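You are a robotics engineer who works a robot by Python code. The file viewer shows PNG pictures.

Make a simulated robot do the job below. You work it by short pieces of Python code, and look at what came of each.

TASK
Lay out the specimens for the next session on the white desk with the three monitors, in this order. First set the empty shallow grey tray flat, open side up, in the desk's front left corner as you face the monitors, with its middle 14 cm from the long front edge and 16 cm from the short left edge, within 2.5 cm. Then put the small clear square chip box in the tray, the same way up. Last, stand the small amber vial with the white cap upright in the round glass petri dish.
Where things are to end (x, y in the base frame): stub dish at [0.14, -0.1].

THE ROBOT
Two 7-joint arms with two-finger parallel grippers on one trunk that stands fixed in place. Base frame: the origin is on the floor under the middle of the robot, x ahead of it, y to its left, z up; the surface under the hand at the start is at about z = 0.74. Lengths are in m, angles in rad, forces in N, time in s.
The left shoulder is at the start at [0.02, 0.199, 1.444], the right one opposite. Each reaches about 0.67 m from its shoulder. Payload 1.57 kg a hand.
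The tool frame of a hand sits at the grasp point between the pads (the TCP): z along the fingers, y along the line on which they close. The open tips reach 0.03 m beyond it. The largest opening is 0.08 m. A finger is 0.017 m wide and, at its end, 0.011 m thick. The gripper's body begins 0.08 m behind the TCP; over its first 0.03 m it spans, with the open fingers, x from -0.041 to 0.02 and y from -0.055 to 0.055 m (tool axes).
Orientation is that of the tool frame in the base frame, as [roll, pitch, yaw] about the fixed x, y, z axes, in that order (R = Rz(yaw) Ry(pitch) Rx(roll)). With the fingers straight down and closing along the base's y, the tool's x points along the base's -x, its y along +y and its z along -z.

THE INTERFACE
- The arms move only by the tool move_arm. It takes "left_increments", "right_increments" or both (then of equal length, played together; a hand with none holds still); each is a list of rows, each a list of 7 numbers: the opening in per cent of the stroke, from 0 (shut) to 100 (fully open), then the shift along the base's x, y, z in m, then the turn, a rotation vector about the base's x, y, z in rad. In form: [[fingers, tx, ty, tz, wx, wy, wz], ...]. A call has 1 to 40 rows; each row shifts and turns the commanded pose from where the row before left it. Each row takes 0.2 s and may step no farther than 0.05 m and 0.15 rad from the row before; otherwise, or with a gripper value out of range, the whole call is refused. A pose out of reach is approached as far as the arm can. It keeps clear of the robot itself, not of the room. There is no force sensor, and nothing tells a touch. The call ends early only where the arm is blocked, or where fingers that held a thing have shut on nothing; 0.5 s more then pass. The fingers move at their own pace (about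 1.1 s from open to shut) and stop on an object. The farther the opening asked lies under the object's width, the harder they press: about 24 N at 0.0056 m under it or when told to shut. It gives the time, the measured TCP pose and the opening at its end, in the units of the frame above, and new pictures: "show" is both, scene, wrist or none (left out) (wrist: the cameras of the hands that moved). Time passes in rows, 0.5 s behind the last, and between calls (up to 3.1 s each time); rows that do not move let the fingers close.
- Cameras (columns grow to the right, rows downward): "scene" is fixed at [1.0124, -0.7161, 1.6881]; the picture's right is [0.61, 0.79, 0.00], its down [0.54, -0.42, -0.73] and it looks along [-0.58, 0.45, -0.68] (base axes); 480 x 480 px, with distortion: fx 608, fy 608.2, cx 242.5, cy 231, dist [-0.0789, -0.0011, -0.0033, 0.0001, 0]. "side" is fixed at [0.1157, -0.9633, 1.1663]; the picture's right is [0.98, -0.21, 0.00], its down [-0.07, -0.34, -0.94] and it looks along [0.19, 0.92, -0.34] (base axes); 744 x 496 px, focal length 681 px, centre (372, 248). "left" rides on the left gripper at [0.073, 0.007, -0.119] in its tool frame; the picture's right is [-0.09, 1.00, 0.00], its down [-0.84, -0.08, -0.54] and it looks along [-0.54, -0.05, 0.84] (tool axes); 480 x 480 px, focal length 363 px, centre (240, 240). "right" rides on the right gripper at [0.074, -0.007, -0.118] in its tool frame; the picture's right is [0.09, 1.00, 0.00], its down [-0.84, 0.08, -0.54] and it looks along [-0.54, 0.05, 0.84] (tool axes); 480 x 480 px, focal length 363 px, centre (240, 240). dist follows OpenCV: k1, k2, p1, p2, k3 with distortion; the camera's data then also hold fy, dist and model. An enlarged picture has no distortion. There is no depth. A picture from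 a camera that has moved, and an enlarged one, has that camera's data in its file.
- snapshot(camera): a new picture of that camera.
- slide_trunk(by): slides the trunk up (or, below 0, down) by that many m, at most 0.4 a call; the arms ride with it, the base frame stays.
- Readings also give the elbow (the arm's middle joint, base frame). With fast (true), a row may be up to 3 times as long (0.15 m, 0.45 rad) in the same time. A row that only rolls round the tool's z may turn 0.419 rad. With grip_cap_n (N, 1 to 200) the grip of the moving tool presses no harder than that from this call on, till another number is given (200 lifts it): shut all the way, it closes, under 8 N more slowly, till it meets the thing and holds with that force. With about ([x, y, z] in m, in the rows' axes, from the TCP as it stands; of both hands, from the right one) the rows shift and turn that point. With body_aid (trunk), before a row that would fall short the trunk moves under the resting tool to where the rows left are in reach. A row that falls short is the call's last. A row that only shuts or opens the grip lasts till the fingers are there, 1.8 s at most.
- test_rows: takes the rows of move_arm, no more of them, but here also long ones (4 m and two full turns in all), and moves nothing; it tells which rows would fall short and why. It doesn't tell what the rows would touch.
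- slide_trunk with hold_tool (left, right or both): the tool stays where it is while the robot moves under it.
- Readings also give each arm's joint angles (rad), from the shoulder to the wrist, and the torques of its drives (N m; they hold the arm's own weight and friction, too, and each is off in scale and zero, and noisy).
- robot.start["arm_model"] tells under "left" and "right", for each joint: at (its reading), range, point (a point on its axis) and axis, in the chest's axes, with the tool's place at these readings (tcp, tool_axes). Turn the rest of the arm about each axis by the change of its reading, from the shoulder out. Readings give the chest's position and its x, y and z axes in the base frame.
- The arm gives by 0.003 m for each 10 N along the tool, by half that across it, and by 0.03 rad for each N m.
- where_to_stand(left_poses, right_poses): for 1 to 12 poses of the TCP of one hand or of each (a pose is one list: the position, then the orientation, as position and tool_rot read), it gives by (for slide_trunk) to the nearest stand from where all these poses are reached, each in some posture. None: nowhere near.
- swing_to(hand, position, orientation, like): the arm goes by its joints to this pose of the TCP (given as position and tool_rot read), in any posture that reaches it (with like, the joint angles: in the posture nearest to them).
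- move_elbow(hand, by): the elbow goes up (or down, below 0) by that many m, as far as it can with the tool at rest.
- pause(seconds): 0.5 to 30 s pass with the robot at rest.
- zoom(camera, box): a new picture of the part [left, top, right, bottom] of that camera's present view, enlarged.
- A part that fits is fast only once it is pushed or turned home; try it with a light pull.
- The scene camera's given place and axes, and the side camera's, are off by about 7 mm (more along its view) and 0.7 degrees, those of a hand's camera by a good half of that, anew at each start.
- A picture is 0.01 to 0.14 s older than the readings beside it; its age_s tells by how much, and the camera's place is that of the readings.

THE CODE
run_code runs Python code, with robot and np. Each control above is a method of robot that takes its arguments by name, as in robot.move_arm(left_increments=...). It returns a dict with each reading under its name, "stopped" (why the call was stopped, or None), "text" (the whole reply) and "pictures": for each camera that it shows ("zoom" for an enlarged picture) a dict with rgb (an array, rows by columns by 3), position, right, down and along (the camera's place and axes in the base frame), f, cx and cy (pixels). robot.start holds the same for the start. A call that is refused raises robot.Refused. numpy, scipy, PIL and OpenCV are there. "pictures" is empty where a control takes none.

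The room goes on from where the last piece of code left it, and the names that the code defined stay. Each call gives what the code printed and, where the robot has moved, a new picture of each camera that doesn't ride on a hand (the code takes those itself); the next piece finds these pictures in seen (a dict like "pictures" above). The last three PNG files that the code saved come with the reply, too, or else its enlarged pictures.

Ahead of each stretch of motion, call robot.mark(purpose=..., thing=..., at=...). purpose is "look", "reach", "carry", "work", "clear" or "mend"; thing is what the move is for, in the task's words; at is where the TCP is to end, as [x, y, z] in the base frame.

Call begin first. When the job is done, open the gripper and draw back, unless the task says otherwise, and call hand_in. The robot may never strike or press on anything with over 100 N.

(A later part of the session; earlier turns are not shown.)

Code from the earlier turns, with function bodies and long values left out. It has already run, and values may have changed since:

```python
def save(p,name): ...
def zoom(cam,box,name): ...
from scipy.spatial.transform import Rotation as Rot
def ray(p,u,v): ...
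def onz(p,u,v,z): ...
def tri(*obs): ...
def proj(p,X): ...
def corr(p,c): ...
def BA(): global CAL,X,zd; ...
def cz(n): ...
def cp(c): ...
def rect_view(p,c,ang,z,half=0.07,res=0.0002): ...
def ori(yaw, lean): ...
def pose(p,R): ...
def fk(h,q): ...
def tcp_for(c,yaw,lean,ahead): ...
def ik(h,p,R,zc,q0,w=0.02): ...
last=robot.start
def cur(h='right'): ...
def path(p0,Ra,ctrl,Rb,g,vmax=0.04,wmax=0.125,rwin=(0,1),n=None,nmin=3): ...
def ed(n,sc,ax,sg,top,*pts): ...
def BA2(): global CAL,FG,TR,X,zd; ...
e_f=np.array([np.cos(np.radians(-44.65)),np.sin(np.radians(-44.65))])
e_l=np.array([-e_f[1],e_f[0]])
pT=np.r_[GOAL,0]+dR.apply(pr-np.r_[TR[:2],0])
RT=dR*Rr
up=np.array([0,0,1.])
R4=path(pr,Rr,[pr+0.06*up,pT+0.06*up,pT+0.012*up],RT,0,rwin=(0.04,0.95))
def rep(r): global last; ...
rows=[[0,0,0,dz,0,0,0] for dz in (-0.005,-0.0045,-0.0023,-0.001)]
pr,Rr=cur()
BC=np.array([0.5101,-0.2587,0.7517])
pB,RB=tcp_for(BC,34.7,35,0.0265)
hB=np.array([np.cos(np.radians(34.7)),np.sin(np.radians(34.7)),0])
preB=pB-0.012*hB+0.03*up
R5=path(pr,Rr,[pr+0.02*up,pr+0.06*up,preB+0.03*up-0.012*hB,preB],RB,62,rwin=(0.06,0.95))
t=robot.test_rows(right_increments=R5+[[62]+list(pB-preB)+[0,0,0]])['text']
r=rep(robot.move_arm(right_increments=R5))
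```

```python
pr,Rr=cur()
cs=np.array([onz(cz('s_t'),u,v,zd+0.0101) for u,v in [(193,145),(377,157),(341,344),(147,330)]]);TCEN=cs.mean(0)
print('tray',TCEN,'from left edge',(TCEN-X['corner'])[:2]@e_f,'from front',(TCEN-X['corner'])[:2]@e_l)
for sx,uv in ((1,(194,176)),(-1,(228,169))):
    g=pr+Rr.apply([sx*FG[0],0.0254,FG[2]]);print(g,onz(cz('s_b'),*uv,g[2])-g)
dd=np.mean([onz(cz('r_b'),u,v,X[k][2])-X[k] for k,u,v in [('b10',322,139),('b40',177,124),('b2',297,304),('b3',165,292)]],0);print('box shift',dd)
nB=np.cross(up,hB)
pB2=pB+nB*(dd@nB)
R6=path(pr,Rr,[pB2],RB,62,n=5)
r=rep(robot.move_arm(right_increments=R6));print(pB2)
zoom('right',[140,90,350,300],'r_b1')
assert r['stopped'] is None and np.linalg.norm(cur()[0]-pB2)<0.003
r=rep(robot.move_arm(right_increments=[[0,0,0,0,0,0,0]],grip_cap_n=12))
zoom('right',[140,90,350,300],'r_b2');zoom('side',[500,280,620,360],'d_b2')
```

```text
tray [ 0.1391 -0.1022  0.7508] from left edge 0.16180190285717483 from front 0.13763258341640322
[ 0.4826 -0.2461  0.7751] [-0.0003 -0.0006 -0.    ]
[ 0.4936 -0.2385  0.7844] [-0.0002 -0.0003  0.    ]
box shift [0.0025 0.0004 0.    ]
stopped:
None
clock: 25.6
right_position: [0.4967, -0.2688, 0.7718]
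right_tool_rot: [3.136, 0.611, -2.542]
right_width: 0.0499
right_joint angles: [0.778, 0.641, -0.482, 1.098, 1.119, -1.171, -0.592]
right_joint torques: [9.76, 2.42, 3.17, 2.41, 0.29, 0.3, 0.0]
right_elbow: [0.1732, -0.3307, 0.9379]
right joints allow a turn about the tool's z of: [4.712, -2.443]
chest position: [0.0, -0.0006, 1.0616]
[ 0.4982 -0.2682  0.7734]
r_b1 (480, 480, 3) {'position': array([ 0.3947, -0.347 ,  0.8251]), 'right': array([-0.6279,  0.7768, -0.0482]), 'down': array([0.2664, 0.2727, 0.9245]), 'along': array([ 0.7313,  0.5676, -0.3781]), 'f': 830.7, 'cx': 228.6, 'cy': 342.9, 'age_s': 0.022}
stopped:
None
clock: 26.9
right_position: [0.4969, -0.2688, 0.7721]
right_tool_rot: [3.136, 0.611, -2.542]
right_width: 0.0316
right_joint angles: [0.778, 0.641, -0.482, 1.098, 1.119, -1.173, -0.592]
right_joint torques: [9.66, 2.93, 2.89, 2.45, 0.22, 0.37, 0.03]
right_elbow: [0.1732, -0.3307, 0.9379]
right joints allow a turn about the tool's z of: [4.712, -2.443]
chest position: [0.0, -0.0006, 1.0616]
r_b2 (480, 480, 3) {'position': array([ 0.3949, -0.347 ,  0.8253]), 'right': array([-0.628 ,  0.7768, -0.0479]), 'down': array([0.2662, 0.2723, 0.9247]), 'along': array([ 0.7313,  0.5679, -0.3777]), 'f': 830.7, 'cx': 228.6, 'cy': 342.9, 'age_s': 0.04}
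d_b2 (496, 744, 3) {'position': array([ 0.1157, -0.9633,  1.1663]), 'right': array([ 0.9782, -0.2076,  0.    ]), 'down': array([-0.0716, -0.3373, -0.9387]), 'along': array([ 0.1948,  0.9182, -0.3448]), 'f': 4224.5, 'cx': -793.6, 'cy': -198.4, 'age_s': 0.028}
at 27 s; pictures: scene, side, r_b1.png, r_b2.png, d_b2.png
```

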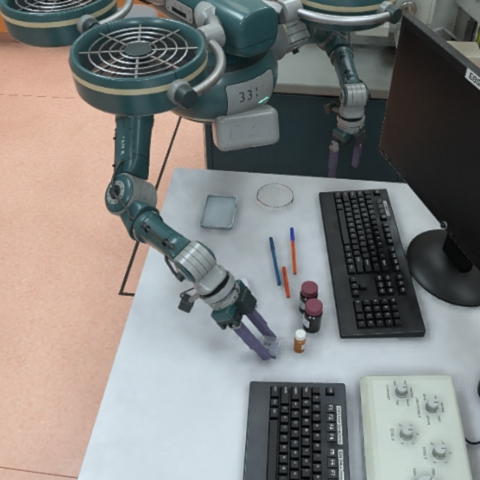

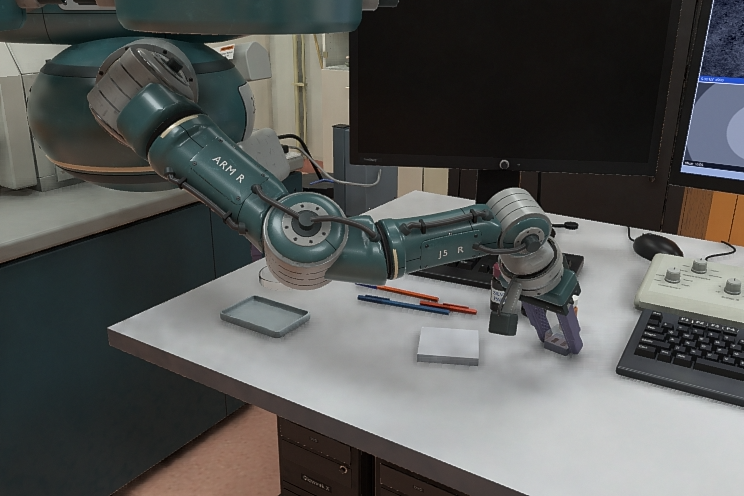

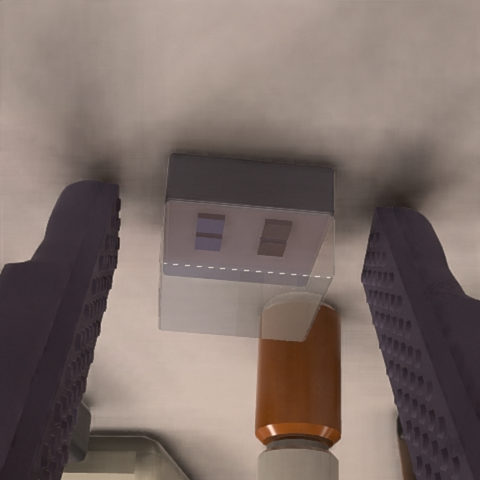

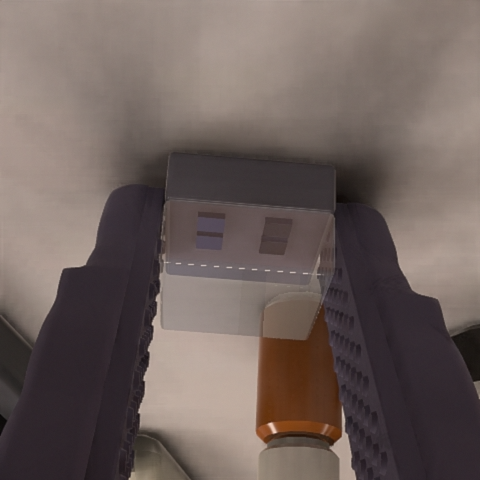

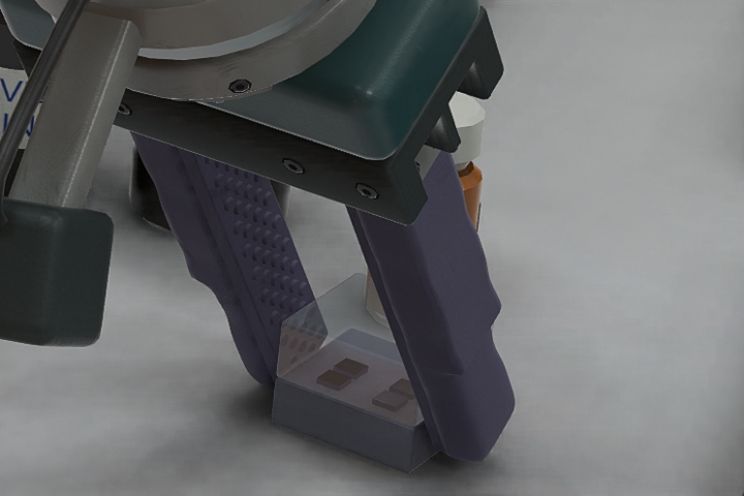

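```python
pr,Rr=cur()
dR=Rot.from_euler('z',135.2-34.4,degrees=True)
bc=BC+dd*0.5
pP=np.array([0.1394,-0.1012,0.0024])+dR.apply(pr-np.r_[bc[:2],0]);RP=dR*Rr
R7=path(pr,Rr,[pr+0.055*up,pP+0.055*up,pP+0.010*up],RP,0,rwin=(0.05,0.95))
t=robot.test_rows(right_increments=R7+[[0,0,0,-0.01,0,0,0]])['text'];print(t)
assert 'every row' in t
robot.mark(purpose='carry',thing='clear square chip box',at=[float(v) for v in pP])
r=rep(robot.move_arm(right_increments=R7));print(pP,RP.as_euler('xyz'))
zoom('right',[140,90,350,300],'r_b3');zoom('side',[220,270,340,350],'d_b3');zoom('right',[90,30,390,330],'r_b4')
```

```text
every row is in reach
stopped:
None
clock: 31.1
right_position: [0.1511, -0.1125, 0.7838]
right_tool_rot: [3.137, 0.609, -0.772]
right_width: 0.0316
right_joint angles: [0.377, 0.836, -0.682, 2.269, 1.534, -1.705, -1.25]
right_joint torques: [4.47, 2.66, 2.77, 2.06, 0.38, 0.2, 0.04]
right_elbow: [0.1011, -0.3661, 0.9067]
right joints allow a turn about the tool's z of: [4.189, -1.745]
chest position: [0.0, -0.0006, 1.0616]
[ 0.1522 -0.1135  0.7745] [ 3.136   0.611  -0.7827]
r_b3 (480, 480, 3) {'position': array([ 0.2481, -0.1961,  0.838 ]), 'right': array([-0.6392, -0.7674, -0.0498]), 'down': array([-0.3201,  0.2067,  0.9245]), 'along': array([-0.6992,  0.6069, -0.3778]), 'f': 830.7, 'cx': 228.6, 'cy': 342.9, 'age_s': 0.042}
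d_b3 (496, 744, 3) {'position': array([ 0.1157, -0.9633,  1.1663]), 'right': array([ 0.9782, -0.2076,  0.    ]), 'down': array([-0.0716, -0.3373, -0.9387]), 'along': array([ 0.1948,  0.9182, -0.3448]), 'f': 4224.5, 'cx': 942.4, 'cy': -136.4, 'age_s': 0.03}
r_b4 (480, 480, 3) {'position': array([ 0.2481, -0.1961,  0.838 ]), 'right': array([-0.6392, -0.7674, -0.0498]), 'down': array([-0.3201,  0.2067,  0.9245]), 'along': array([-0.6992,  0.6069, -0.3778]), 'f': 581.5, 'cx': 240.0, 'cy': 336.0, 'age_s': 0.042}
at 31 s; pictures: scene, side, r_b3.png, d_b3.png, r_b4.png
```

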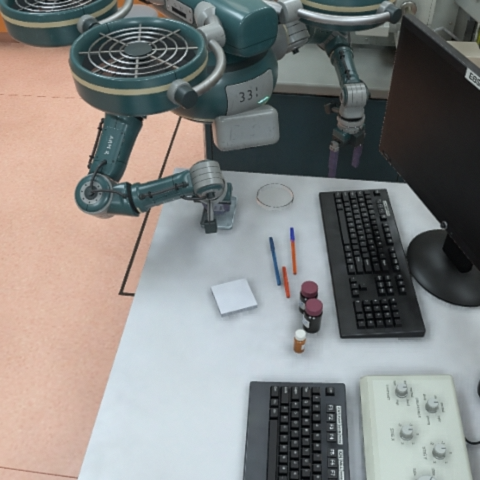

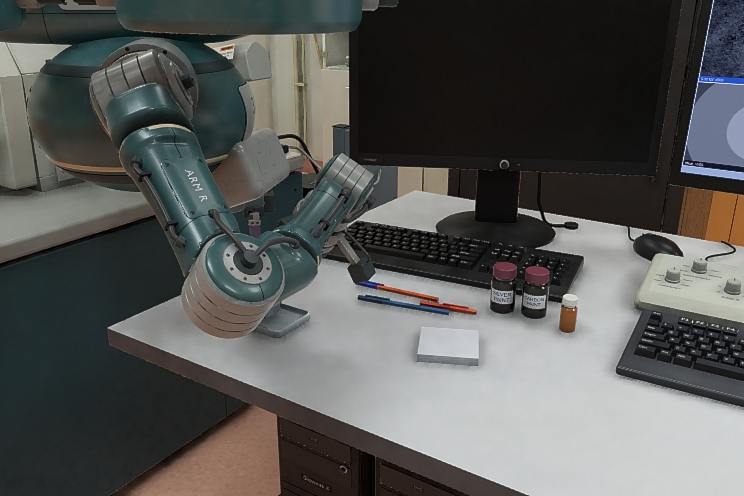

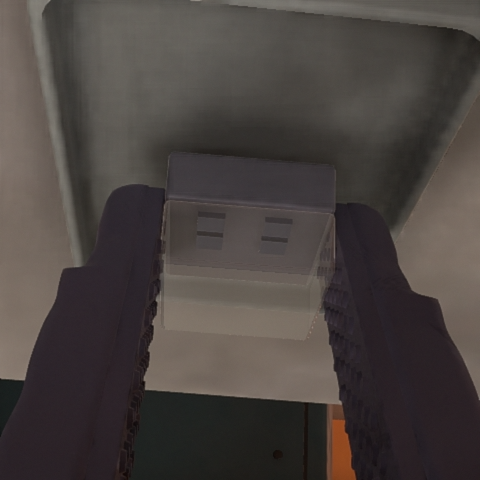

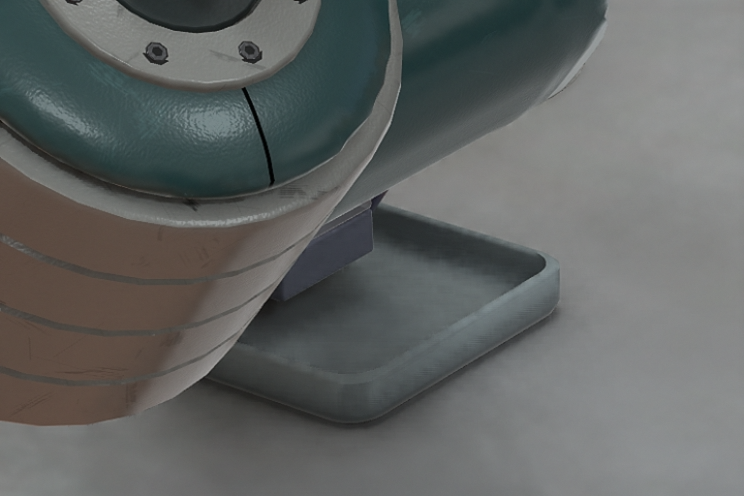

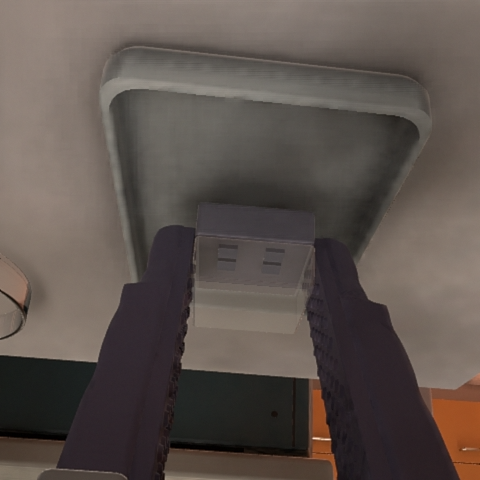

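```python
rows=[[0,0,0,dz,0,0,0] for dz in (-0.004,-0.0033,-0.0018,-0.0009)]
r=rep(robot.move_arm(right_increments=rows))
zoom('right',[140,90,350,300],'r_b5')
assert r['stopped'] is None and abs(last['right_position'][2]-pP[2])<0.002
robot.mark(purpose='clear',thing='clear square chip box',at=[float(v) for v in last['right_position']])
r=rep(robot.move_arm(right_increments=[[50,0,0,0,0,0,0]]))
zoom('right',[140,90,350,300],'r_b6');zoom('side',[525,280,605,360],'d_v')
```

```text
stopped:
None
clock: 32.1
right_position: [0.1533, -0.1132, 0.7747]
right_tool_rot: [3.14, 0.612, -0.772]
right_width: 0.0316
right_joint angles: [0.361, 0.831, -0.696, 2.241, 1.508, -1.688, -1.281]
right_joint torques: [4.06, 3.09, 2.71, 1.08, -0.06, 0.0, 0.0]
right_elbow: [0.0986, -0.3622, 0.9053]
right joints allow a turn about the tool's z of: [4.189, -1.745]
chest position: [0.0, -0.0006, 1.0617]
r_b5 (480, 480, 3) {'position': array([ 0.2505, -0.1977,  0.8302]), 'right': array([-0.6401, -0.7666, -0.0515]), 'down': array([-0.3196,  0.2046,  0.9252]), 'along': array([-0.6987,  0.6087, -0.376 ]), 'f': 830.7, 'cx': 228.6, 'cy': 342.9, 'age_s': 0.025}
stopped:
None
clock: 32.8
right_position: [0.1525, -0.1129, 0.7738]
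right_tool_rot: [3.14, 0.612, -0.772]
right_width: 0.0395
right_joint angles: [0.36, 0.831, -0.698, 2.239, 1.504, -1.686, -1.285]
right_joint torques: [4.72, 1.94, 2.63, 2.05, 0.44, 0.08, 0.05]
right_elbow: [0.0986, -0.3622, 0.9053]
right joints allow a turn about the tool's z of: [4.189, -1.745]
chest position: [0.0, -0.0006, 1.0616]
r_b6 (480, 480, 3) {'position': array([ 0.2507, -0.1962,  0.8275]), 'right': array([-0.6382, -0.768 , -0.0525]), 'down': array([-0.321 ,  0.2036,  0.9249]), 'along': array([-0.6997,  0.6072, -0.3765]), 'f': 830.7, 'cx': 228.6, 'cy': 342.9, 'age_s': 0.042}
d_v (496, 744, 3) {'position': array([ 0.1157, -0.9633,  1.1663]), 'right': array([ 0.9782, -0.2076,  0.    ]), 'down': array([-0.0716, -0.3373, -0.9387]), 'along': array([ 0.1948,  0.9182, -0.3448]), 'f': 4224.5, 'cx': -824.6, 'cy': -198.4, 'age_s': 0.03}
at 33 s; pictures: scene, side, r_b5.png, r_b6.png, d_v.png
```

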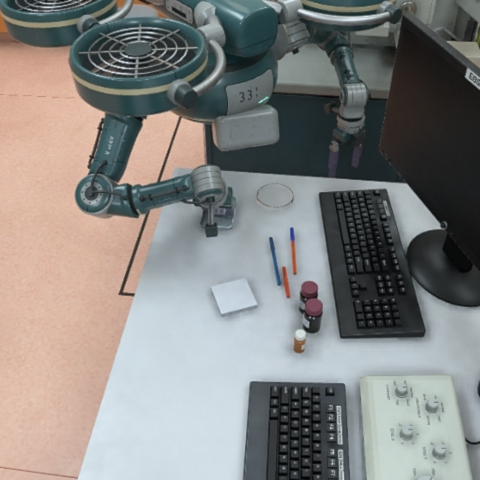

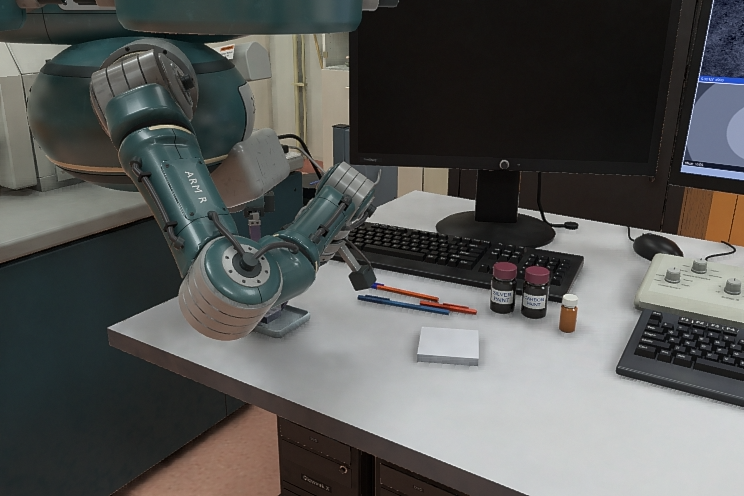

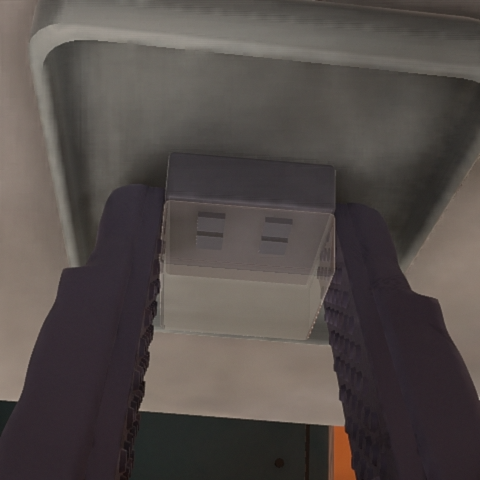

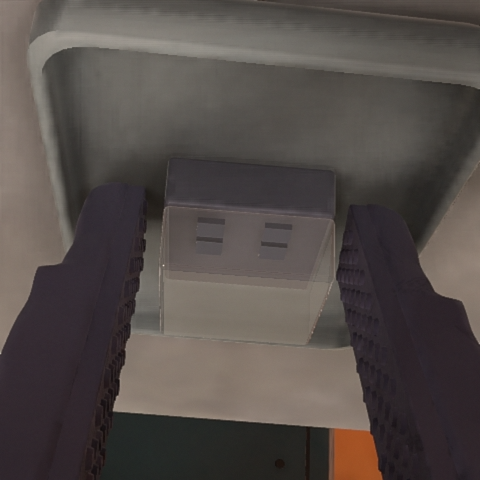

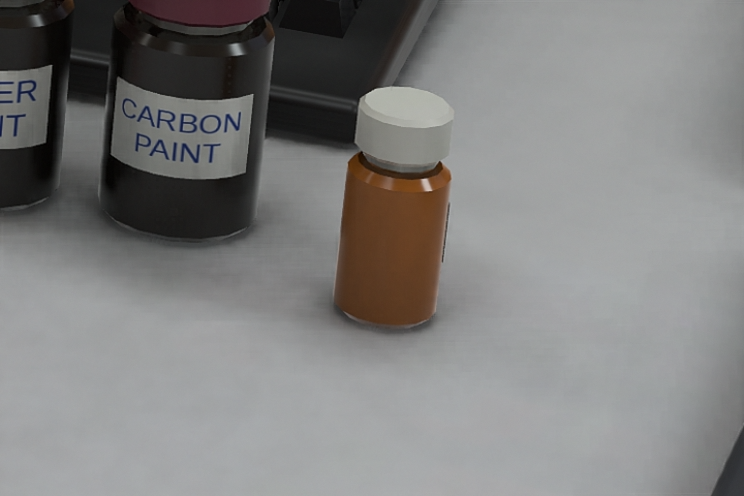

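```python
pr,Rr=cur()
VC=np.array([0.5422,-0.2127,0.763])
pV,RV=tcp_for(VC,35,35,0.018)
preV=pV-0.024*hB+0.024*up
R8=path(pr,Rr,[pr+0.035*up,pr+0.062*up,preV+0.028*up-0.035*hB,preV],RV,46,rwin=(0.08,0.93))
for row in R8[:5]:row[0]=50
print(np.array(R8[:4]))
DC=np.array([0.1825,0.0328])
pD,RD=tcp_for(np.r_[DC,0.765],125,35,0.018)
rv=(RD*RV.inv()).as_rotvec()
t=robot.test_rows(right_increments=R8+[[46]+list(pV-preV)+[0,0,0],[46,0,0,0.09,0,0,0],[46]+list(pD-pV-0.04*up)+list(rv),[46,0,0,-0.05,0,0,0]])['text'];print(len(R8),t)
p=pr.copy();R=Rr;m=1
for row in R8+[[46]+list(pV-preV)+[0,0,0]]:
    p=p+row[1:4];R=Rot.from_rotvec(row[4:])*R
    pts=p+R.apply([[sx*0.0085,sy*y,z] for sx in(1,-1) for sy in (1,-1) for y,z in((0.0295,0.03),(0.0345,0.0),(0.036,-0.03))])
    m=min(m,min(np.linalg.norm(pts[:,:2]-X[b][:2],axis=1).min() for b in('bot1','bot2'))-0.019)
print('min bottle gap',m)
assert 'every row' in t and m>0.006
robot.mark(purpose='reach',thing='amber vial with the white cap',at=[float(v) for v in pV])
r=rep(robot.move_arm(right_increments=R8));print(preV,RV.as_euler('xyz'))
zoom('right',[140,110,380,350],'r_v');zoom('side',[205,270,325,350],'d_t');zoom('scene',[245,280,335,370],'s_v')
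print(proj(cz('r_v'),X['cap']))
```

```text
[[50.     -0.      0.      0.0126 -0.     -0.     -0.    ]
 [50.      0.      0.      0.0251 -0.     -0.     -0.0058]
 [50.      0.0179 -0.0075  0.0179 -0.0001 -0.0001 -0.0971]
 [50.      0.0254 -0.0106  0.0024 -0.0001 -0.0001 -0.1087]]
20 right hand would fall short: row 23 (row 23: the arm would meet the robot's body; short by 0.01 m and 0.035 rad; another posture of the arm reaches the last pose; with body_aid the robot looks for a place from which the rows are in reach)
min bottle gap 0.00912327949544037
Traceback (most recent call last):
  File "code28", line 18, in <module>
    assert 'every row' in t and m>0.006
           ^^^^^^^^^^^^^^^^^^^^^^^^^^^^
AssertionError
at 33 s; pictures: scene, side
```

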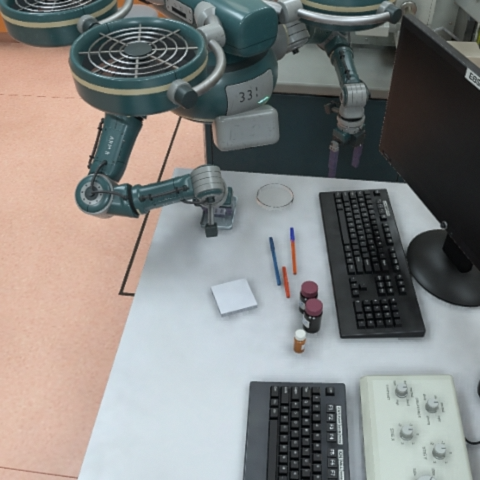

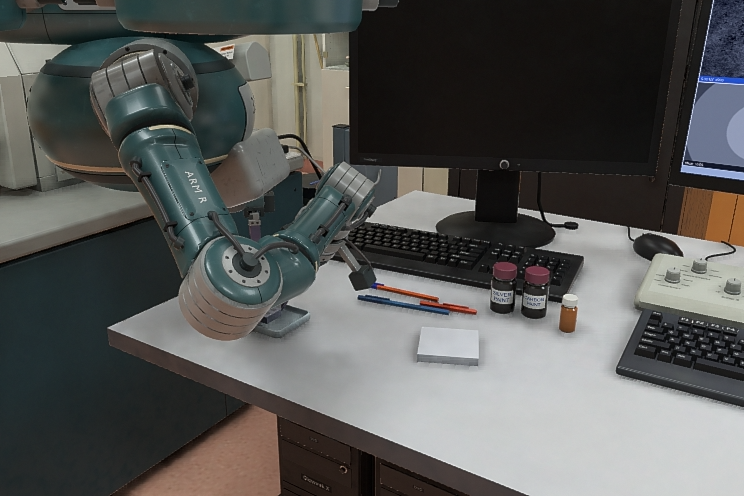

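```python
for lean in (35,40):
  pV_,RV_=tcp_for(VC,35,lean,0.018)
  for yaw in (115,125,135,145):
    for h in (0.025,0.045):
      pD,RD=tcp_for(np.r_[DC,0.765],yaw,lean,0.018)
      rv=(RD*RV_.inv()).as_rotvec()
      t=robot.test_rows(right_increments=R8+[[46]+list(pV_-preV)+list((RV_*RV.inv()).as_rotvec()),[46,-0.04,-0.03,0.08,0,0,0],[46]+list(pD+h*up-pV_-[-0.04,-0.03,0.08])+list(rv),[46,0,0,-h,0,0,0]])['text']
      print(lean,yaw,h,t[:170])
```

```text
35 115 0.025 every row is in reach
35 115 0.045 right hand would fall short: row 23 (row 23: the arm would meet the robot's body; short by 0.014 m and 0.052 rad; another posture of the arm reaches the last pose; with b
35 125 0.025 every row is in reach
35 125 0.045 right hand would fall short: row 23 (row 23: the arm would meet the robot's body; short by 0.009 m and 0.035 rad; another posture of the arm reaches the last pose; with b
35 135 0.025 every row is in reach
35 135 0.045 right hand would fall short: row 23 (row 23: the arm would meet the robot's body; short by 0.004 m and 0.017 rad; another posture of the arm reaches the last pose; with b
35 145 0.025 every row is in reach
35 145 0.045 every row is in reach
40 115 0.025 every row is in reach
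40 115 0.045 right hand would fall short: row 23 (row 23: the arm would meet the robot's body; short by 0.004 m and 0.017 rad; another posture of the arm reaches the last pose; with b
40 125 0.025 every row is in reach
40 125 0.045 every row is in reach
40 135 0.025 every row is in reach
40 135 0.045 every row is in reach
40 145 0.025 every row is in reach
40 145 0.045 every row is in reach
at 33 s; pictures: scene, side
```

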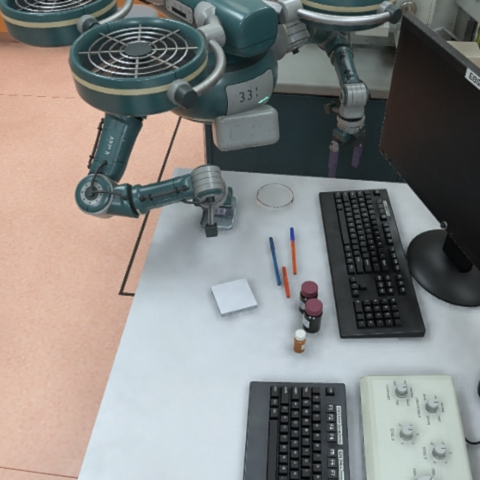

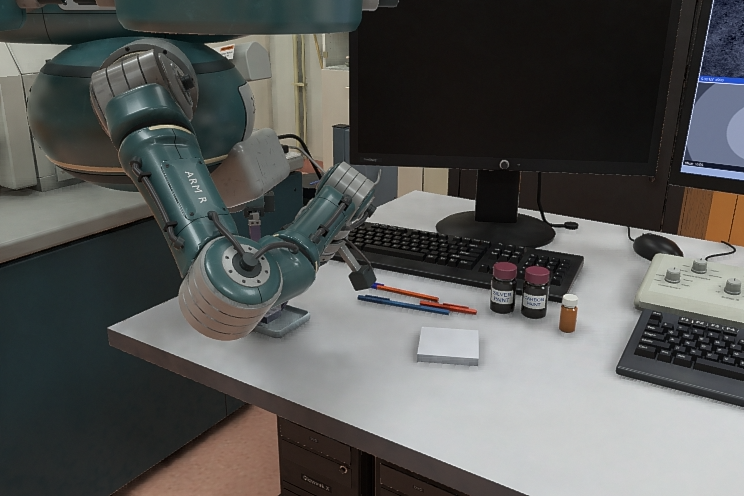

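```python
pr,Rr=cur()
pV,RV=tcp_for(VC,35,40,0.018)
preV=pV-0.026*hB+0.022*up
R8=path(pr,Rr,[pr+0.035*up,pr+0.06*up,preV+0.028*up-0.035*hB,preV],RV,46,rwin=(0.08,0.93))
for row in R8[:5]:row[0]=50
t=robot.test_rows(right_increments=R8+[[46]+list(pV-preV)+[0,0,0]])['text'];print(len(R8),t)
p=pr.copy();R=Rr;m=1
for row in R8+[[46]+list(pV-preV)+[0,0,0]]:
    p=p+row[1:4];R=Rot.from_rotvec(row[4:])*R
    pts=p+R.apply([[sx*0.0085,sy*y,z] for sx in(1,-1) for sy in (1,-1) for y,z in((0.0295,0.03),(0.0345,0.0),(0.036,-0.03))])
    m=min(m,min(np.linalg.norm(pts[:,:2]-X[b][:2],axis=1).min() for b in('bot1','bot2'))-0.019)
print('min bottle gap',m)
assert 'every row' in t and m>0.006
robot.mark(purpose='reach',thing='amber vial with the white cap',at=[float(v) for v in pV])
r=rep(robot.move_arm(right_increments=R8));print(preV,RV.as_euler('xyz'))
zoom('right',[140,90,380,330],'r_v');zoom('side',[205,270,325,350],'d_t');zoom('scene',[245,280,335,370],'s_v')
print(proj(cz('r_v'),X['cap']))
```

```text
20 every row is in reach
min bottle gap 0.010002421260204473
stopped:
None
clock: 37.3
right_position: [0.5105, -0.2331, 0.7984]
right_tool_rot: [3.136, 0.699, -2.533]
right_width: 0.0364
right_joint angles: [0.813, 0.637, -0.541, 1.196, 1.141, -1.126, -0.485]
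right_joint torques: [9.46, 2.08, 2.99, 2.31, 0.1, 0.54, 0.04]
right_elbow: [0.179, -0.333, 0.9396]
right joints allow a turn about the tool's z of: [4.712, -2.618]
chest position: [-0.0005, -0.0001, 1.0575]
[ 0.5113 -0.2341  0.7988] [ 3.1416  0.6981 -2.5307]
r_v (480, 480, 3) {'position': array([ 0.4067, -0.3163,  0.8424]), 'right': array([-0.6314,  0.7736, -0.0537]), 'down': array([0.1978, 0.2278, 0.9534]), 'along': array([ 0.7498,  0.5914, -0.2968]), 'f': 726.8, 'cx': 200.0, 'cy': 300.0, 'age_s': 0.028}
d_t (496, 744, 3) {'position': array([ 0.1157, -0.9633,  1.1663]), 'right': array([ 0.9782, -0.2076,  0.    ]), 'down': array([-0.0716, -0.3373, -0.9387]), 'along': array([ 0.1948,  0.9182, -0.3448]), 'f': 4224.5, 'cx': 1035.4, 'cy': -136.4, 'age_s': 0.049}
s_v (480, 480, 3) {'position': array([ 1.0124, -0.7161,  1.6881]), 'right': array([0.6125, 0.7905, 0.    ]), 'down': array([ 0.5412, -0.4194, -0.7289]), 'along': array([-0.5761,  0.4464, -0.6847]), 'f': 3200.7, 'cx': -11.9, 'cy': -258.1, 'age_s': 0.045}
[205.6368 271.441 ]
at 37 s; pictures: scene, side, r_v.png, d_t.png, s_v.png
```

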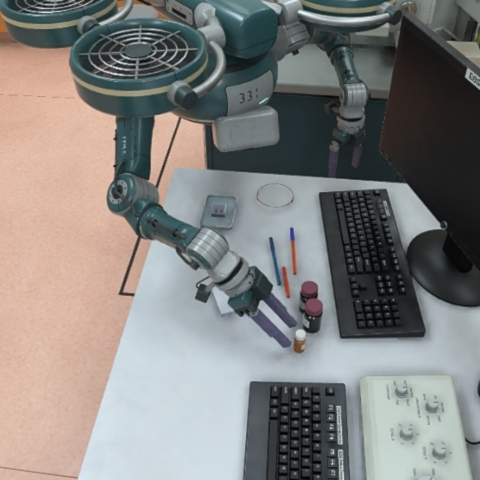

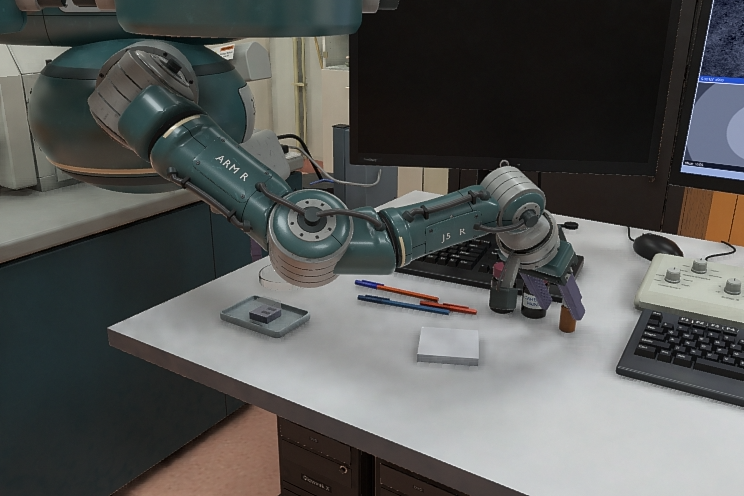

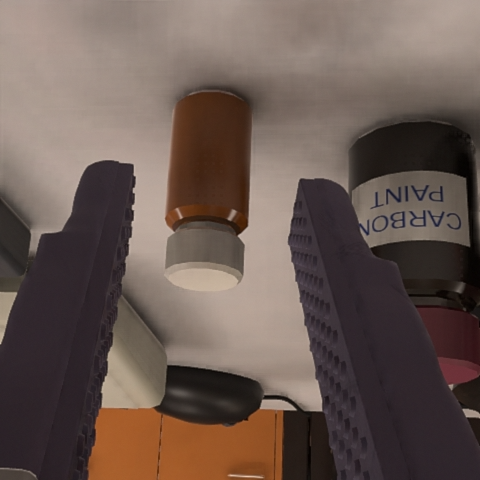

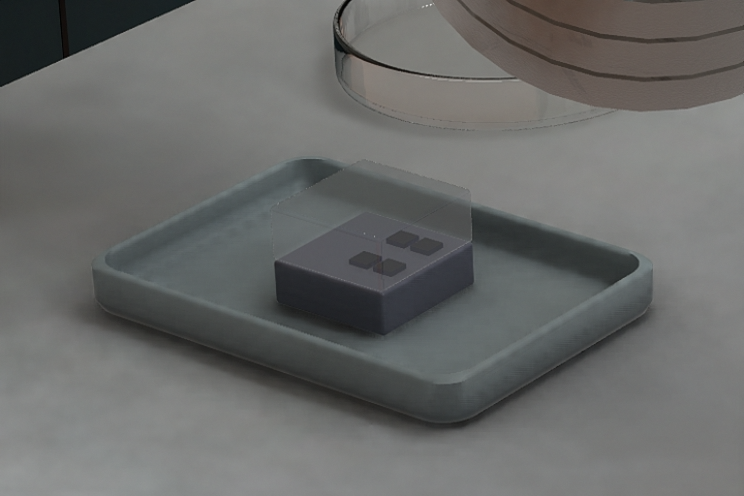

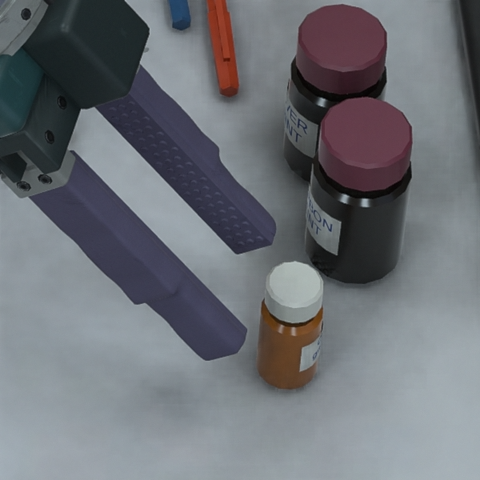

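```python
pr,Rr=cur()
cv,e=tri((cz('r_v'),203,275),(cz('s_v'),294,284),(cz('d_v'),406,106));print(cv,e,onz(cz('r_v'),203,275,cv[2]))
lat=(onz(cz('r_v'),203,275,cv[2])-VC)@nB;print(lat)
pV2=pV+lat*nB
r=rep(robot.move_arm(right_increments=path(pr,Rr,[pV2],Rr,46,n=5)));print(pV2)
zoom('right',[140,90,380,330],'r_v1')
assert r['stopped'] is None and np.linalg.norm(cur()[0]-pV2)<0.003
r=rep(robot.move_arm(right_increments=[[0,0,0,0,0,0,0]],grip_cap_n=12))
zoom('right',[140,90,380,330],'r_v2');zoom('side',[500,270,620,350],'d_v2')
```

```text
[ 0.5414 -0.2131  0.7889] [0.0005, 0.0003, 0.0005] [ 0.5426 -0.2123  0.7889]
5.371511211118385e-05
stopped:
None
clock: 38.5
right_position: [0.535, -0.2198, 0.7776]
right_tool_rot: [3.136, 0.699, -2.533]
right_width: 0.0364
right_joint angles: [0.892, 0.51, -0.571, 0.951, 1.124, -1.051, -0.597]
right_joint torques: [10.13, 2.37, 2.71, 2.76, 0.2, 0.5, 0.08]
right_elbow: [0.2041, -0.3052, 0.9395]
right joints allow a turn about the tool's z of: [4.538, -2.443]
chest position: [-0.0004, -0.0001, 1.0575]
[ 0.5327 -0.2193  0.7768]
r_v1 (480, 480, 3) {'position': array([ 0.4285, -0.3022,  0.8209]), 'right': array([-0.6295,  0.775 , -0.0545]), 'down': array([0.1974, 0.2274, 0.9536]), 'along': array([ 0.7515,  0.5896, -0.2961]), 'f': 726.8, 'cx': 200.0, 'cy': 300.0, 'age_s': 0.045}
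stopped:
None
clock: 39.9
right_position: [0.5346, -0.2195, 0.7777]
right_tool_rot: [3.137, 0.697, -2.54]
right_width: 0.0212
right_joint angles: [0.885, 0.513, -0.572, 0.967, 1.115, -1.049, -0.578]
right_joint torques: [10.57, 1.82, 2.65, 2.59, 0.22, 0.44, 0.02]
right_elbow: [0.2023, -0.3053, 0.9381]
right joints allow a turn about the tool's z of: [4.538, -2.443]
chest position: [-0.0005, -0.0001, 1.0575]
r_v2 (480, 480, 3) {'position': array([ 0.427 , -0.3013,  0.8207]), 'right': array([-0.6254,  0.7785, -0.0538]), 'down': array([0.1985, 0.2253, 0.9539]), 'along': array([ 0.7547,  0.5858, -0.2954]), 'f': 726.8, 'cx': 200.0, 'cy': 300.0, 'age_s': 0.046}
d_v2 (496, 744, 3) {'position': array([ 0.1157, -0.9633,  1.1663]), 'right': array([ 0.9782, -0.2076,  0.    ]), 'down': array([-0.0716, -0.3373, -0.9387]), 'along': array([ 0.1948,  0.9182, -0.3448]), 'f': 4224.5, 'cx': -793.6, 'cy': -136.4, 'age_s': 0.034}
at 40 s; pictures: scene, side, r_v1.png, r_v2.png, d_v2.png
```

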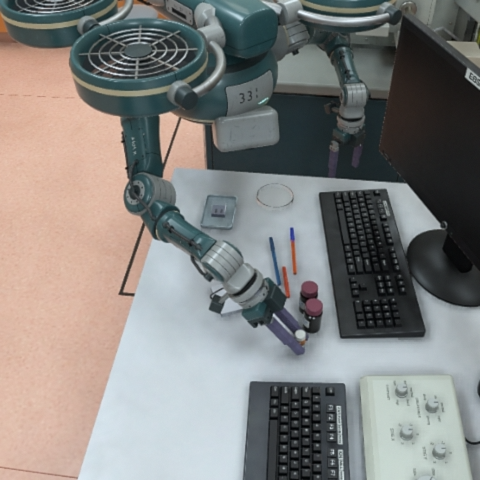

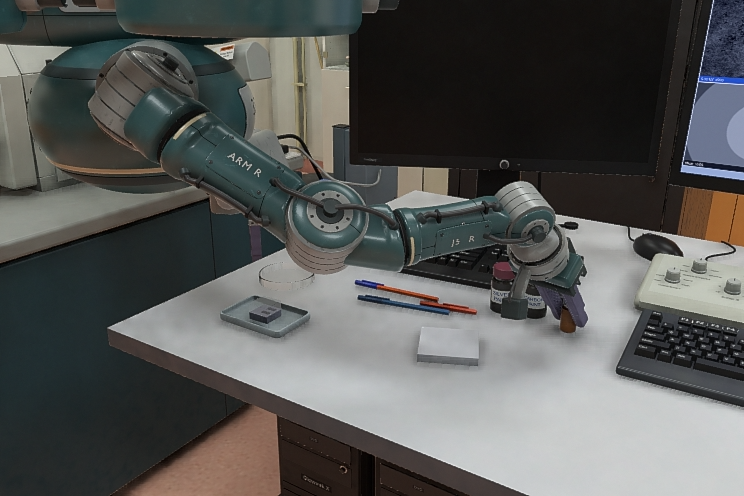

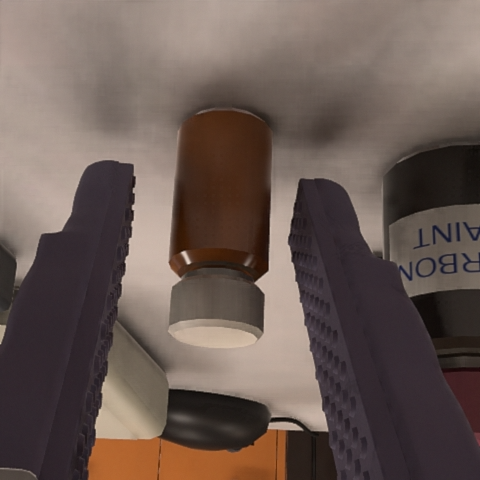

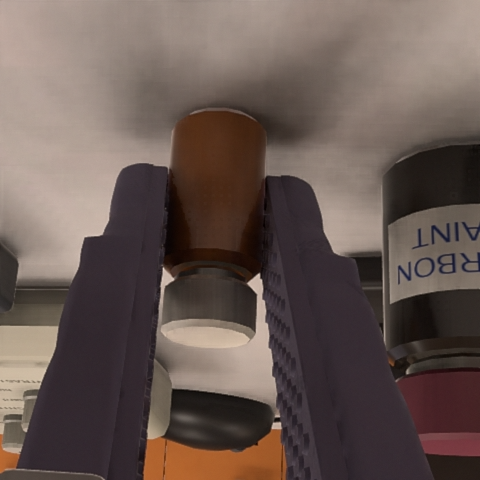

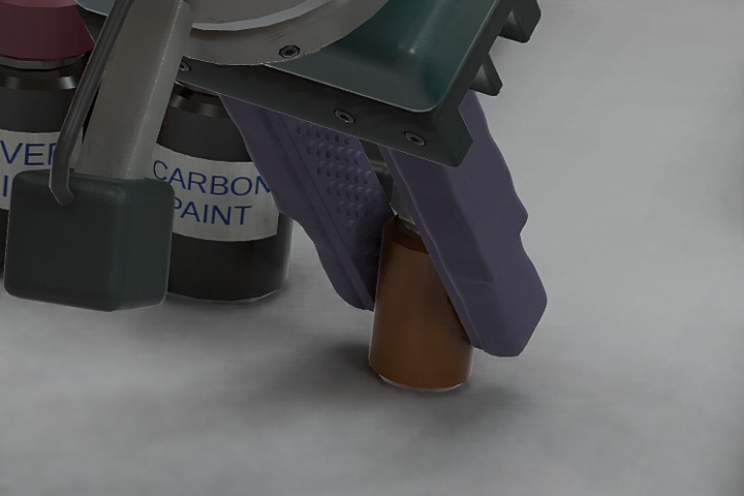

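```python
pr,Rr=cur()
vb=np.array([0.5423,-0.2135,0.7402])
dR=Rot.from_euler('z',135-34.6,degrees=True)
pD=np.r_[DC,0.0017]+dR.apply(pr-np.r_[vb[:2],0]);RD=dR*Rr
R9=path(pr,Rr,[pr+[-0.008,-0.006,0.04],pr+[-0.085,0.0,0.092],pD+0.052*up,pD+0.009*up],RD,0,rwin=(0.06,0.92))
t=robot.test_rows(right_increments=R9+[[0,0,0,-0.009,0,0,0]])['text'];print(len(R9),t)
vt=Rr.inv().apply(vb-pr)
def gap(pts,rad=0):
    g=[]
    for b in('bot1','bot2'):
        h=np.maximum(np.linalg.norm(pts[:,:2]-X[b][:2],axis=1)-0.019-rad,0);v=np.maximum(pts[:,2]-0.807,0);g.append(np.hypot(h,v).min())
    return round(min(g),3)
q=np.array(last['right_joint angles']);p=pr.copy();R=Rr
for row in R9:
    p=p+row[1:4];R=Rot.from_rotvec(row[4:])*R
    f=p+R.apply([[sx*0.0085,sy*y,z] for sx in(1,-1) for sy in (1,-1) for y,z in((0.022,0.03),(0.027,0.0),(0.029,-0.03))]+[[x,y,-0.08] for x in(-0.041,0.02) for y in(-0.055,0.055)])
    v=p+R.apply(vt);cam=p+R.apply([0.074,-0.007,-0.125])-0.03*up
    q,e1,e2,el,wr=ik('right',p,R,1.0575,q)
    print('vial',v.round(3),gap(v[None],0.012),gap(f),gap(cam[None],0.025),'to dish',round(np.linalg.norm(v[:2]-DC),3),'cam',cam.round(3),'elbow',el.round(3))
```

```text
20 every row is in reach
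vial [ 0.539 -0.215  0.753] 0.03 0.018 0.13 to dish 0.434 cam [ 0.423 -0.305  0.808] elbow [ 0.199 -0.31   0.941]
vial [ 0.528 -0.217  0.775] 0.029 0.015 0.141 to dish 0.426 cam [ 0.413 -0.309  0.831] elbow [ 0.192 -0.323  0.944]
vial [ 0.503 -0.216  0.8  ] 0.028 0.021 0.163 to dish 0.406 cam [ 0.398 -0.319  0.856] elbow [ 0.181 -0.341  0.948]
vial [ 0.476 -0.209  0.814] 0.035 0.041 0.179 to dish 0.381 cam [ 0.383 -0.323  0.87 ] elbow [ 0.169 -0.354  0.95 ]
vial [ 0.452 -0.195  0.819] 0.038 0.045 0.182 to dish 0.353 cam [ 0.371 -0.318  0.875] elbow [ 0.162 -0.36   0.949]
vial [ 0.43  -0.18   0.821] 0.039 0.044 0.181 to dish 0.326 cam [ 0.364 -0.311  0.877] elbow [ 0.157 -0.363  0.947]
vial [ 0.409 -0.164  0.821] 0.047 0.045 0.176 to dish 0.301 cam [ 0.36  -0.302  0.877] elbow [ 0.155 -0.363  0.945]
vial [ 0.39  -0.149  0.82 ] 0.061 0.055 0.17 to dish 0.276 cam [ 0.357 -0.292  0.876] elbow [ 0.156 -0.361  0.943]
vial [ 0.372 -0.133  0.819] 0.078 0.069 0.162 to dish 0.252 cam [ 0.355 -0.279  0.875] elbow [ 0.157 -0.358  0.941]
vial [ 0.353 -0.118  0.817] 0.097 0.088 0.152 to dish 0.228 cam [ 0.354 -0.265  0.873] elbow [ 0.161 -0.353  0.938]
vial [ 0.335 -0.103  0.815] 0.117 0.106 0.141 to dish 0.204 cam [ 0.353 -0.248  0.871] elbow [ 0.165 -0.347  0.935]
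vial [ 0.317 -0.087  0.813] 0.138 0.119 0.13 to dish 0.18 cam [ 0.352 -0.229  0.869] elbow [ 0.17  -0.339  0.932]
vial [ 0.298 -0.071  0.81 ] 0.161 0.124 0.12 to dish 0.155 cam [ 0.35  -0.208  0.866] elbow [ 0.175 -0.329  0.928]
vial [ 0.279 -0.054  0.807] 0.185 0.135 0.113 to dish 0.13 cam [ 0.346 -0.184  0.863] elbow [ 0.181 -0.318  0.924]
vial [ 0.259 -0.036  0.802] 0.211 0.152 0.11 to dish 0.102 cam [ 0.34  -0.158  0.858] elbow [ 0.186 -0.305  0.919]
vial [ 0.236 -0.016  0.796] 0.239 0.175 0.114 to dish 0.073 cam [ 0.331 -0.129  0.852] elbow [ 0.19  -0.289  0.913]
vial [0.212 0.005 0.787] 0.27 0.204 0.127 to dish 0.041 cam [ 0.318 -0.097  0.842] elbow [ 0.193 -0.271  0.906]
vial [0.194 0.022 0.774] 0.295 0.226 0.143 to dish 0.016 cam [ 0.303 -0.076  0.83 ] elbow [ 0.19  -0.259  0.898]
vial [0.184 0.031 0.76 ] 0.308 0.236 0.154 to dish 0.002 cam [ 0.293 -0.067  0.816] elbow [ 0.184 -0.254  0.89 ]
vial [0.182 0.033 0.751] 0.31 0.237 0.156 to dish 0.0 cam [ 0.292 -0.065  0.807] elbow [ 0.18  -0.254  0.887]
at 40 s; pictures: scene, side
```

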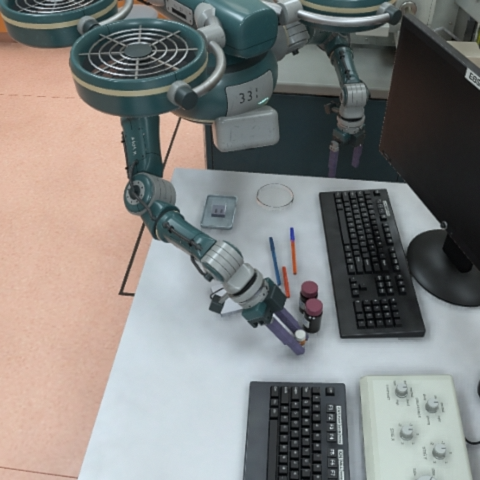

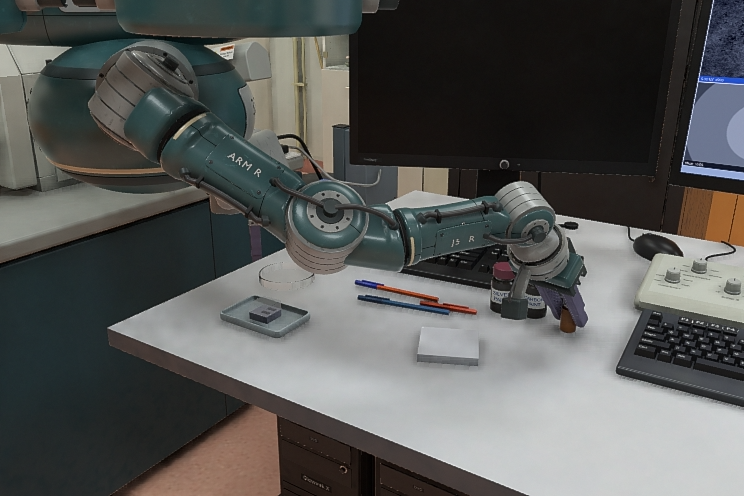

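```python
robot.mark(purpose='carry',thing='amber vial with the white cap',at=[float(v) for v in pD])
r=rep(robot.move_arm(right_increments=R9));print(pD,RD.as_euler('xyz'))
zoom('right',[140,90,380,330],'r_v3');zoom('right',[90,30,390,330],'r_v4');zoom('scene',[230,145,320,235],'s_v3')
```

```text
stopped:
None
clock: 44.3
right_position: [0.1883, 0.0256, 0.7881]
right_tool_rot: [3.138, 0.694, -0.789]
right_width: 0.0206
right_joint angles: [0.681, 0.326, -0.983, 1.883, 1.435, -1.641, -1.063]
right_joint torques: [7.15, -1.65, 2.56, 1.91, 0.38, 0.36, 0.0]
right_elbow: [0.1775, -0.2573, 0.8884]
right joints allow a turn about the tool's z of: [2.094, -1.92]
chest position: [-0.0005, -0.0001, 1.0575]
[0.1898 0.0263 0.7794] [ 3.137   0.697  -0.7877]
r_v3 (480, 480, 3) {'position': array([ 0.286 , -0.0633,  0.8317]), 'right': array([-0.6557, -0.7528, -0.0569]), 'down': array([-0.2619,  0.1562,  0.9524]), 'along': array([-0.7081,  0.6394, -0.2996]), 'f': 726.8, 'cx': 200.0, 'cy': 300.0, 'age_s': 0.048}
r_v4 (480, 480, 3) {'position': array([ 0.286 , -0.0633,  0.8317]), 'right': array([-0.6557, -0.7528, -0.0569]), 'down': array([-0.2619,  0.1562,  0.9524]), 'along': array([-0.7081,  0.6394, -0.2996]), 'f': 581.5, 'cx': 240.0, 'cy': 336.0, 'age_s': 0.048}
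s_v3 (480, 480, 3) {'position': array([ 1.0124, -0.7161,  1.6881]), 'right': array([0.6125, 0.7905, 0.    ]), 'down': array([ 0.5412, -0.4194, -0.7289]), 'along': array([-0.5761,  0.4464, -0.6847]), 'f': 3237.7, 'cx': 66.5, 'cy': 458.2, 'age_s': 0.032}
at 44 s; pictures: scene, side, r_v3.png, r_v4.png, s_v3.png
```

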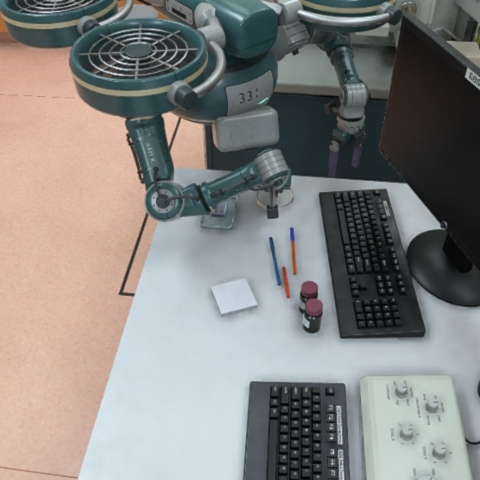

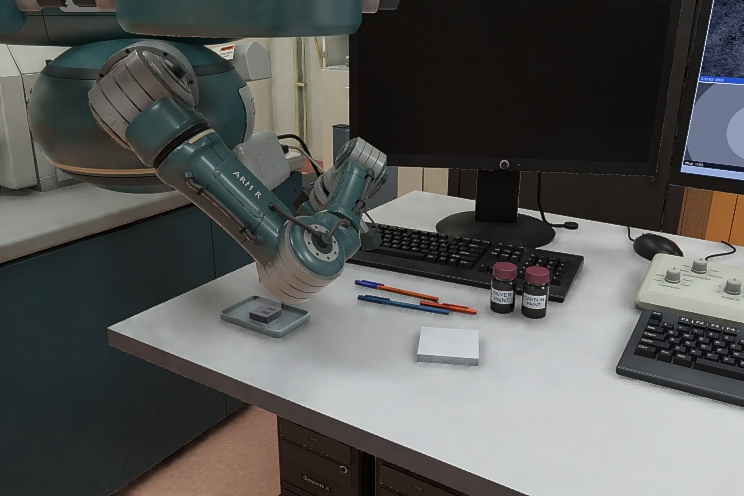

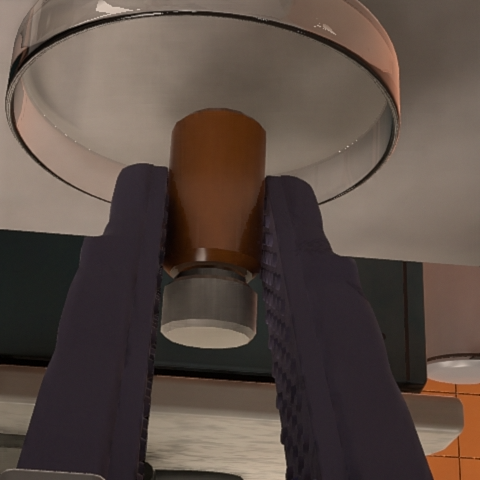

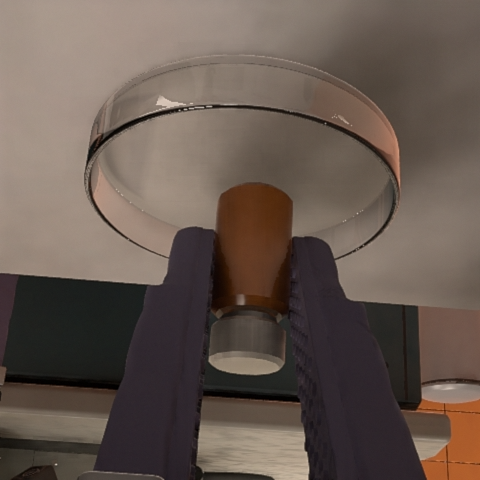

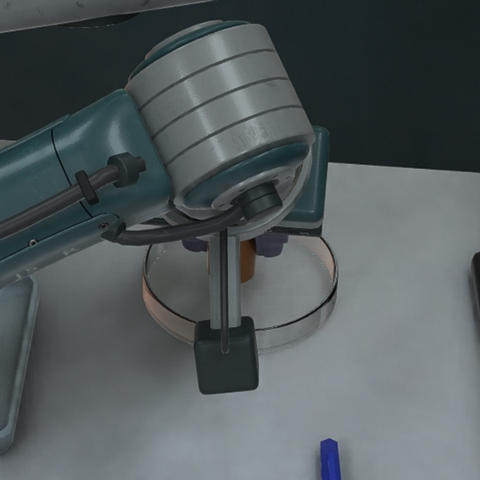

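```python
rows=[[0,dx,dx,dz,0,0,0] for dx,dz in ((0.001,-0.0038),(0.0005,-0.003),(0,-0.0017),(0,-0.0009))]
r=rep(robot.move_arm(right_increments=rows))
zoom('right',[140,90,380,330],'r_v5')
assert r['stopped'] is None and abs(last['right_position'][2]-pD[2])<0.0015
robot.mark(purpose='clear',thing='amber vial with the white cap',at=[float(v) for v in last['right_position']])
r=rep(robot.move_arm(right_increments=[[52,0,0,0,0,0,0]]))
zoom('right',[140,90,380,330],'r_v6');zoom('scene',[230,145,320,235],'s_v6')
pr,Rr=cur()
pE=pr+[0.085,-0.085,0.085]
R10=path(pr,Rr,[pr+[0.025,-0.025,0.035],pE],Rr,52,vmax=0.035)
print(robot.test_rows(right_increments=R10)['text'])
```

```text
stopped:
None
clock: 45.4
right_position: [0.1909, 0.0278, 0.7823]
right_tool_rot: [3.137, 0.7, -0.789]
right_width: 0.0206
right_joint angles: [0.675, 0.319, -0.99, 1.85, 1.429, -1.628, -1.093]
right_joint torques: [6.35, -0.25, 1.62, 0.59, -0.93, 0.21, -0.02]
right_elbow: [0.1764, -0.2556, 0.8876]
right joints allow a turn about the tool's z of: [2.269, -1.92]
chest position: [-0.0005, -0.0005, 1.0577]
r_v5 (480, 480, 3) {'position': array([ 0.288 , -0.0617,  0.825 ]), 'right': array([-0.6538, -0.7546, -0.0554]), 'down': array([-0.2576,  0.1532,  0.954 ]), 'along': array([-0.7114,  0.6381, -0.2946]), 'f': 726.8, 'cx': 200.0, 'cy': 300.0, 'age_s': 0.048}
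Traceback (most recent call last):
  File "code34", line 4, in <module>
    assert r['stopped'] is None and abs(last['right_position'][2]-pD[2])<0.0015
           ^^^^^^^^^^^^^^^^^^^^^^^^^^^^^^^^^^^^^^^^^^^^^^^^^^^^^^^^^^^^^^^^^^^^
AssertionError
at 45 s; pictures: scene, side, r_v5.png
```

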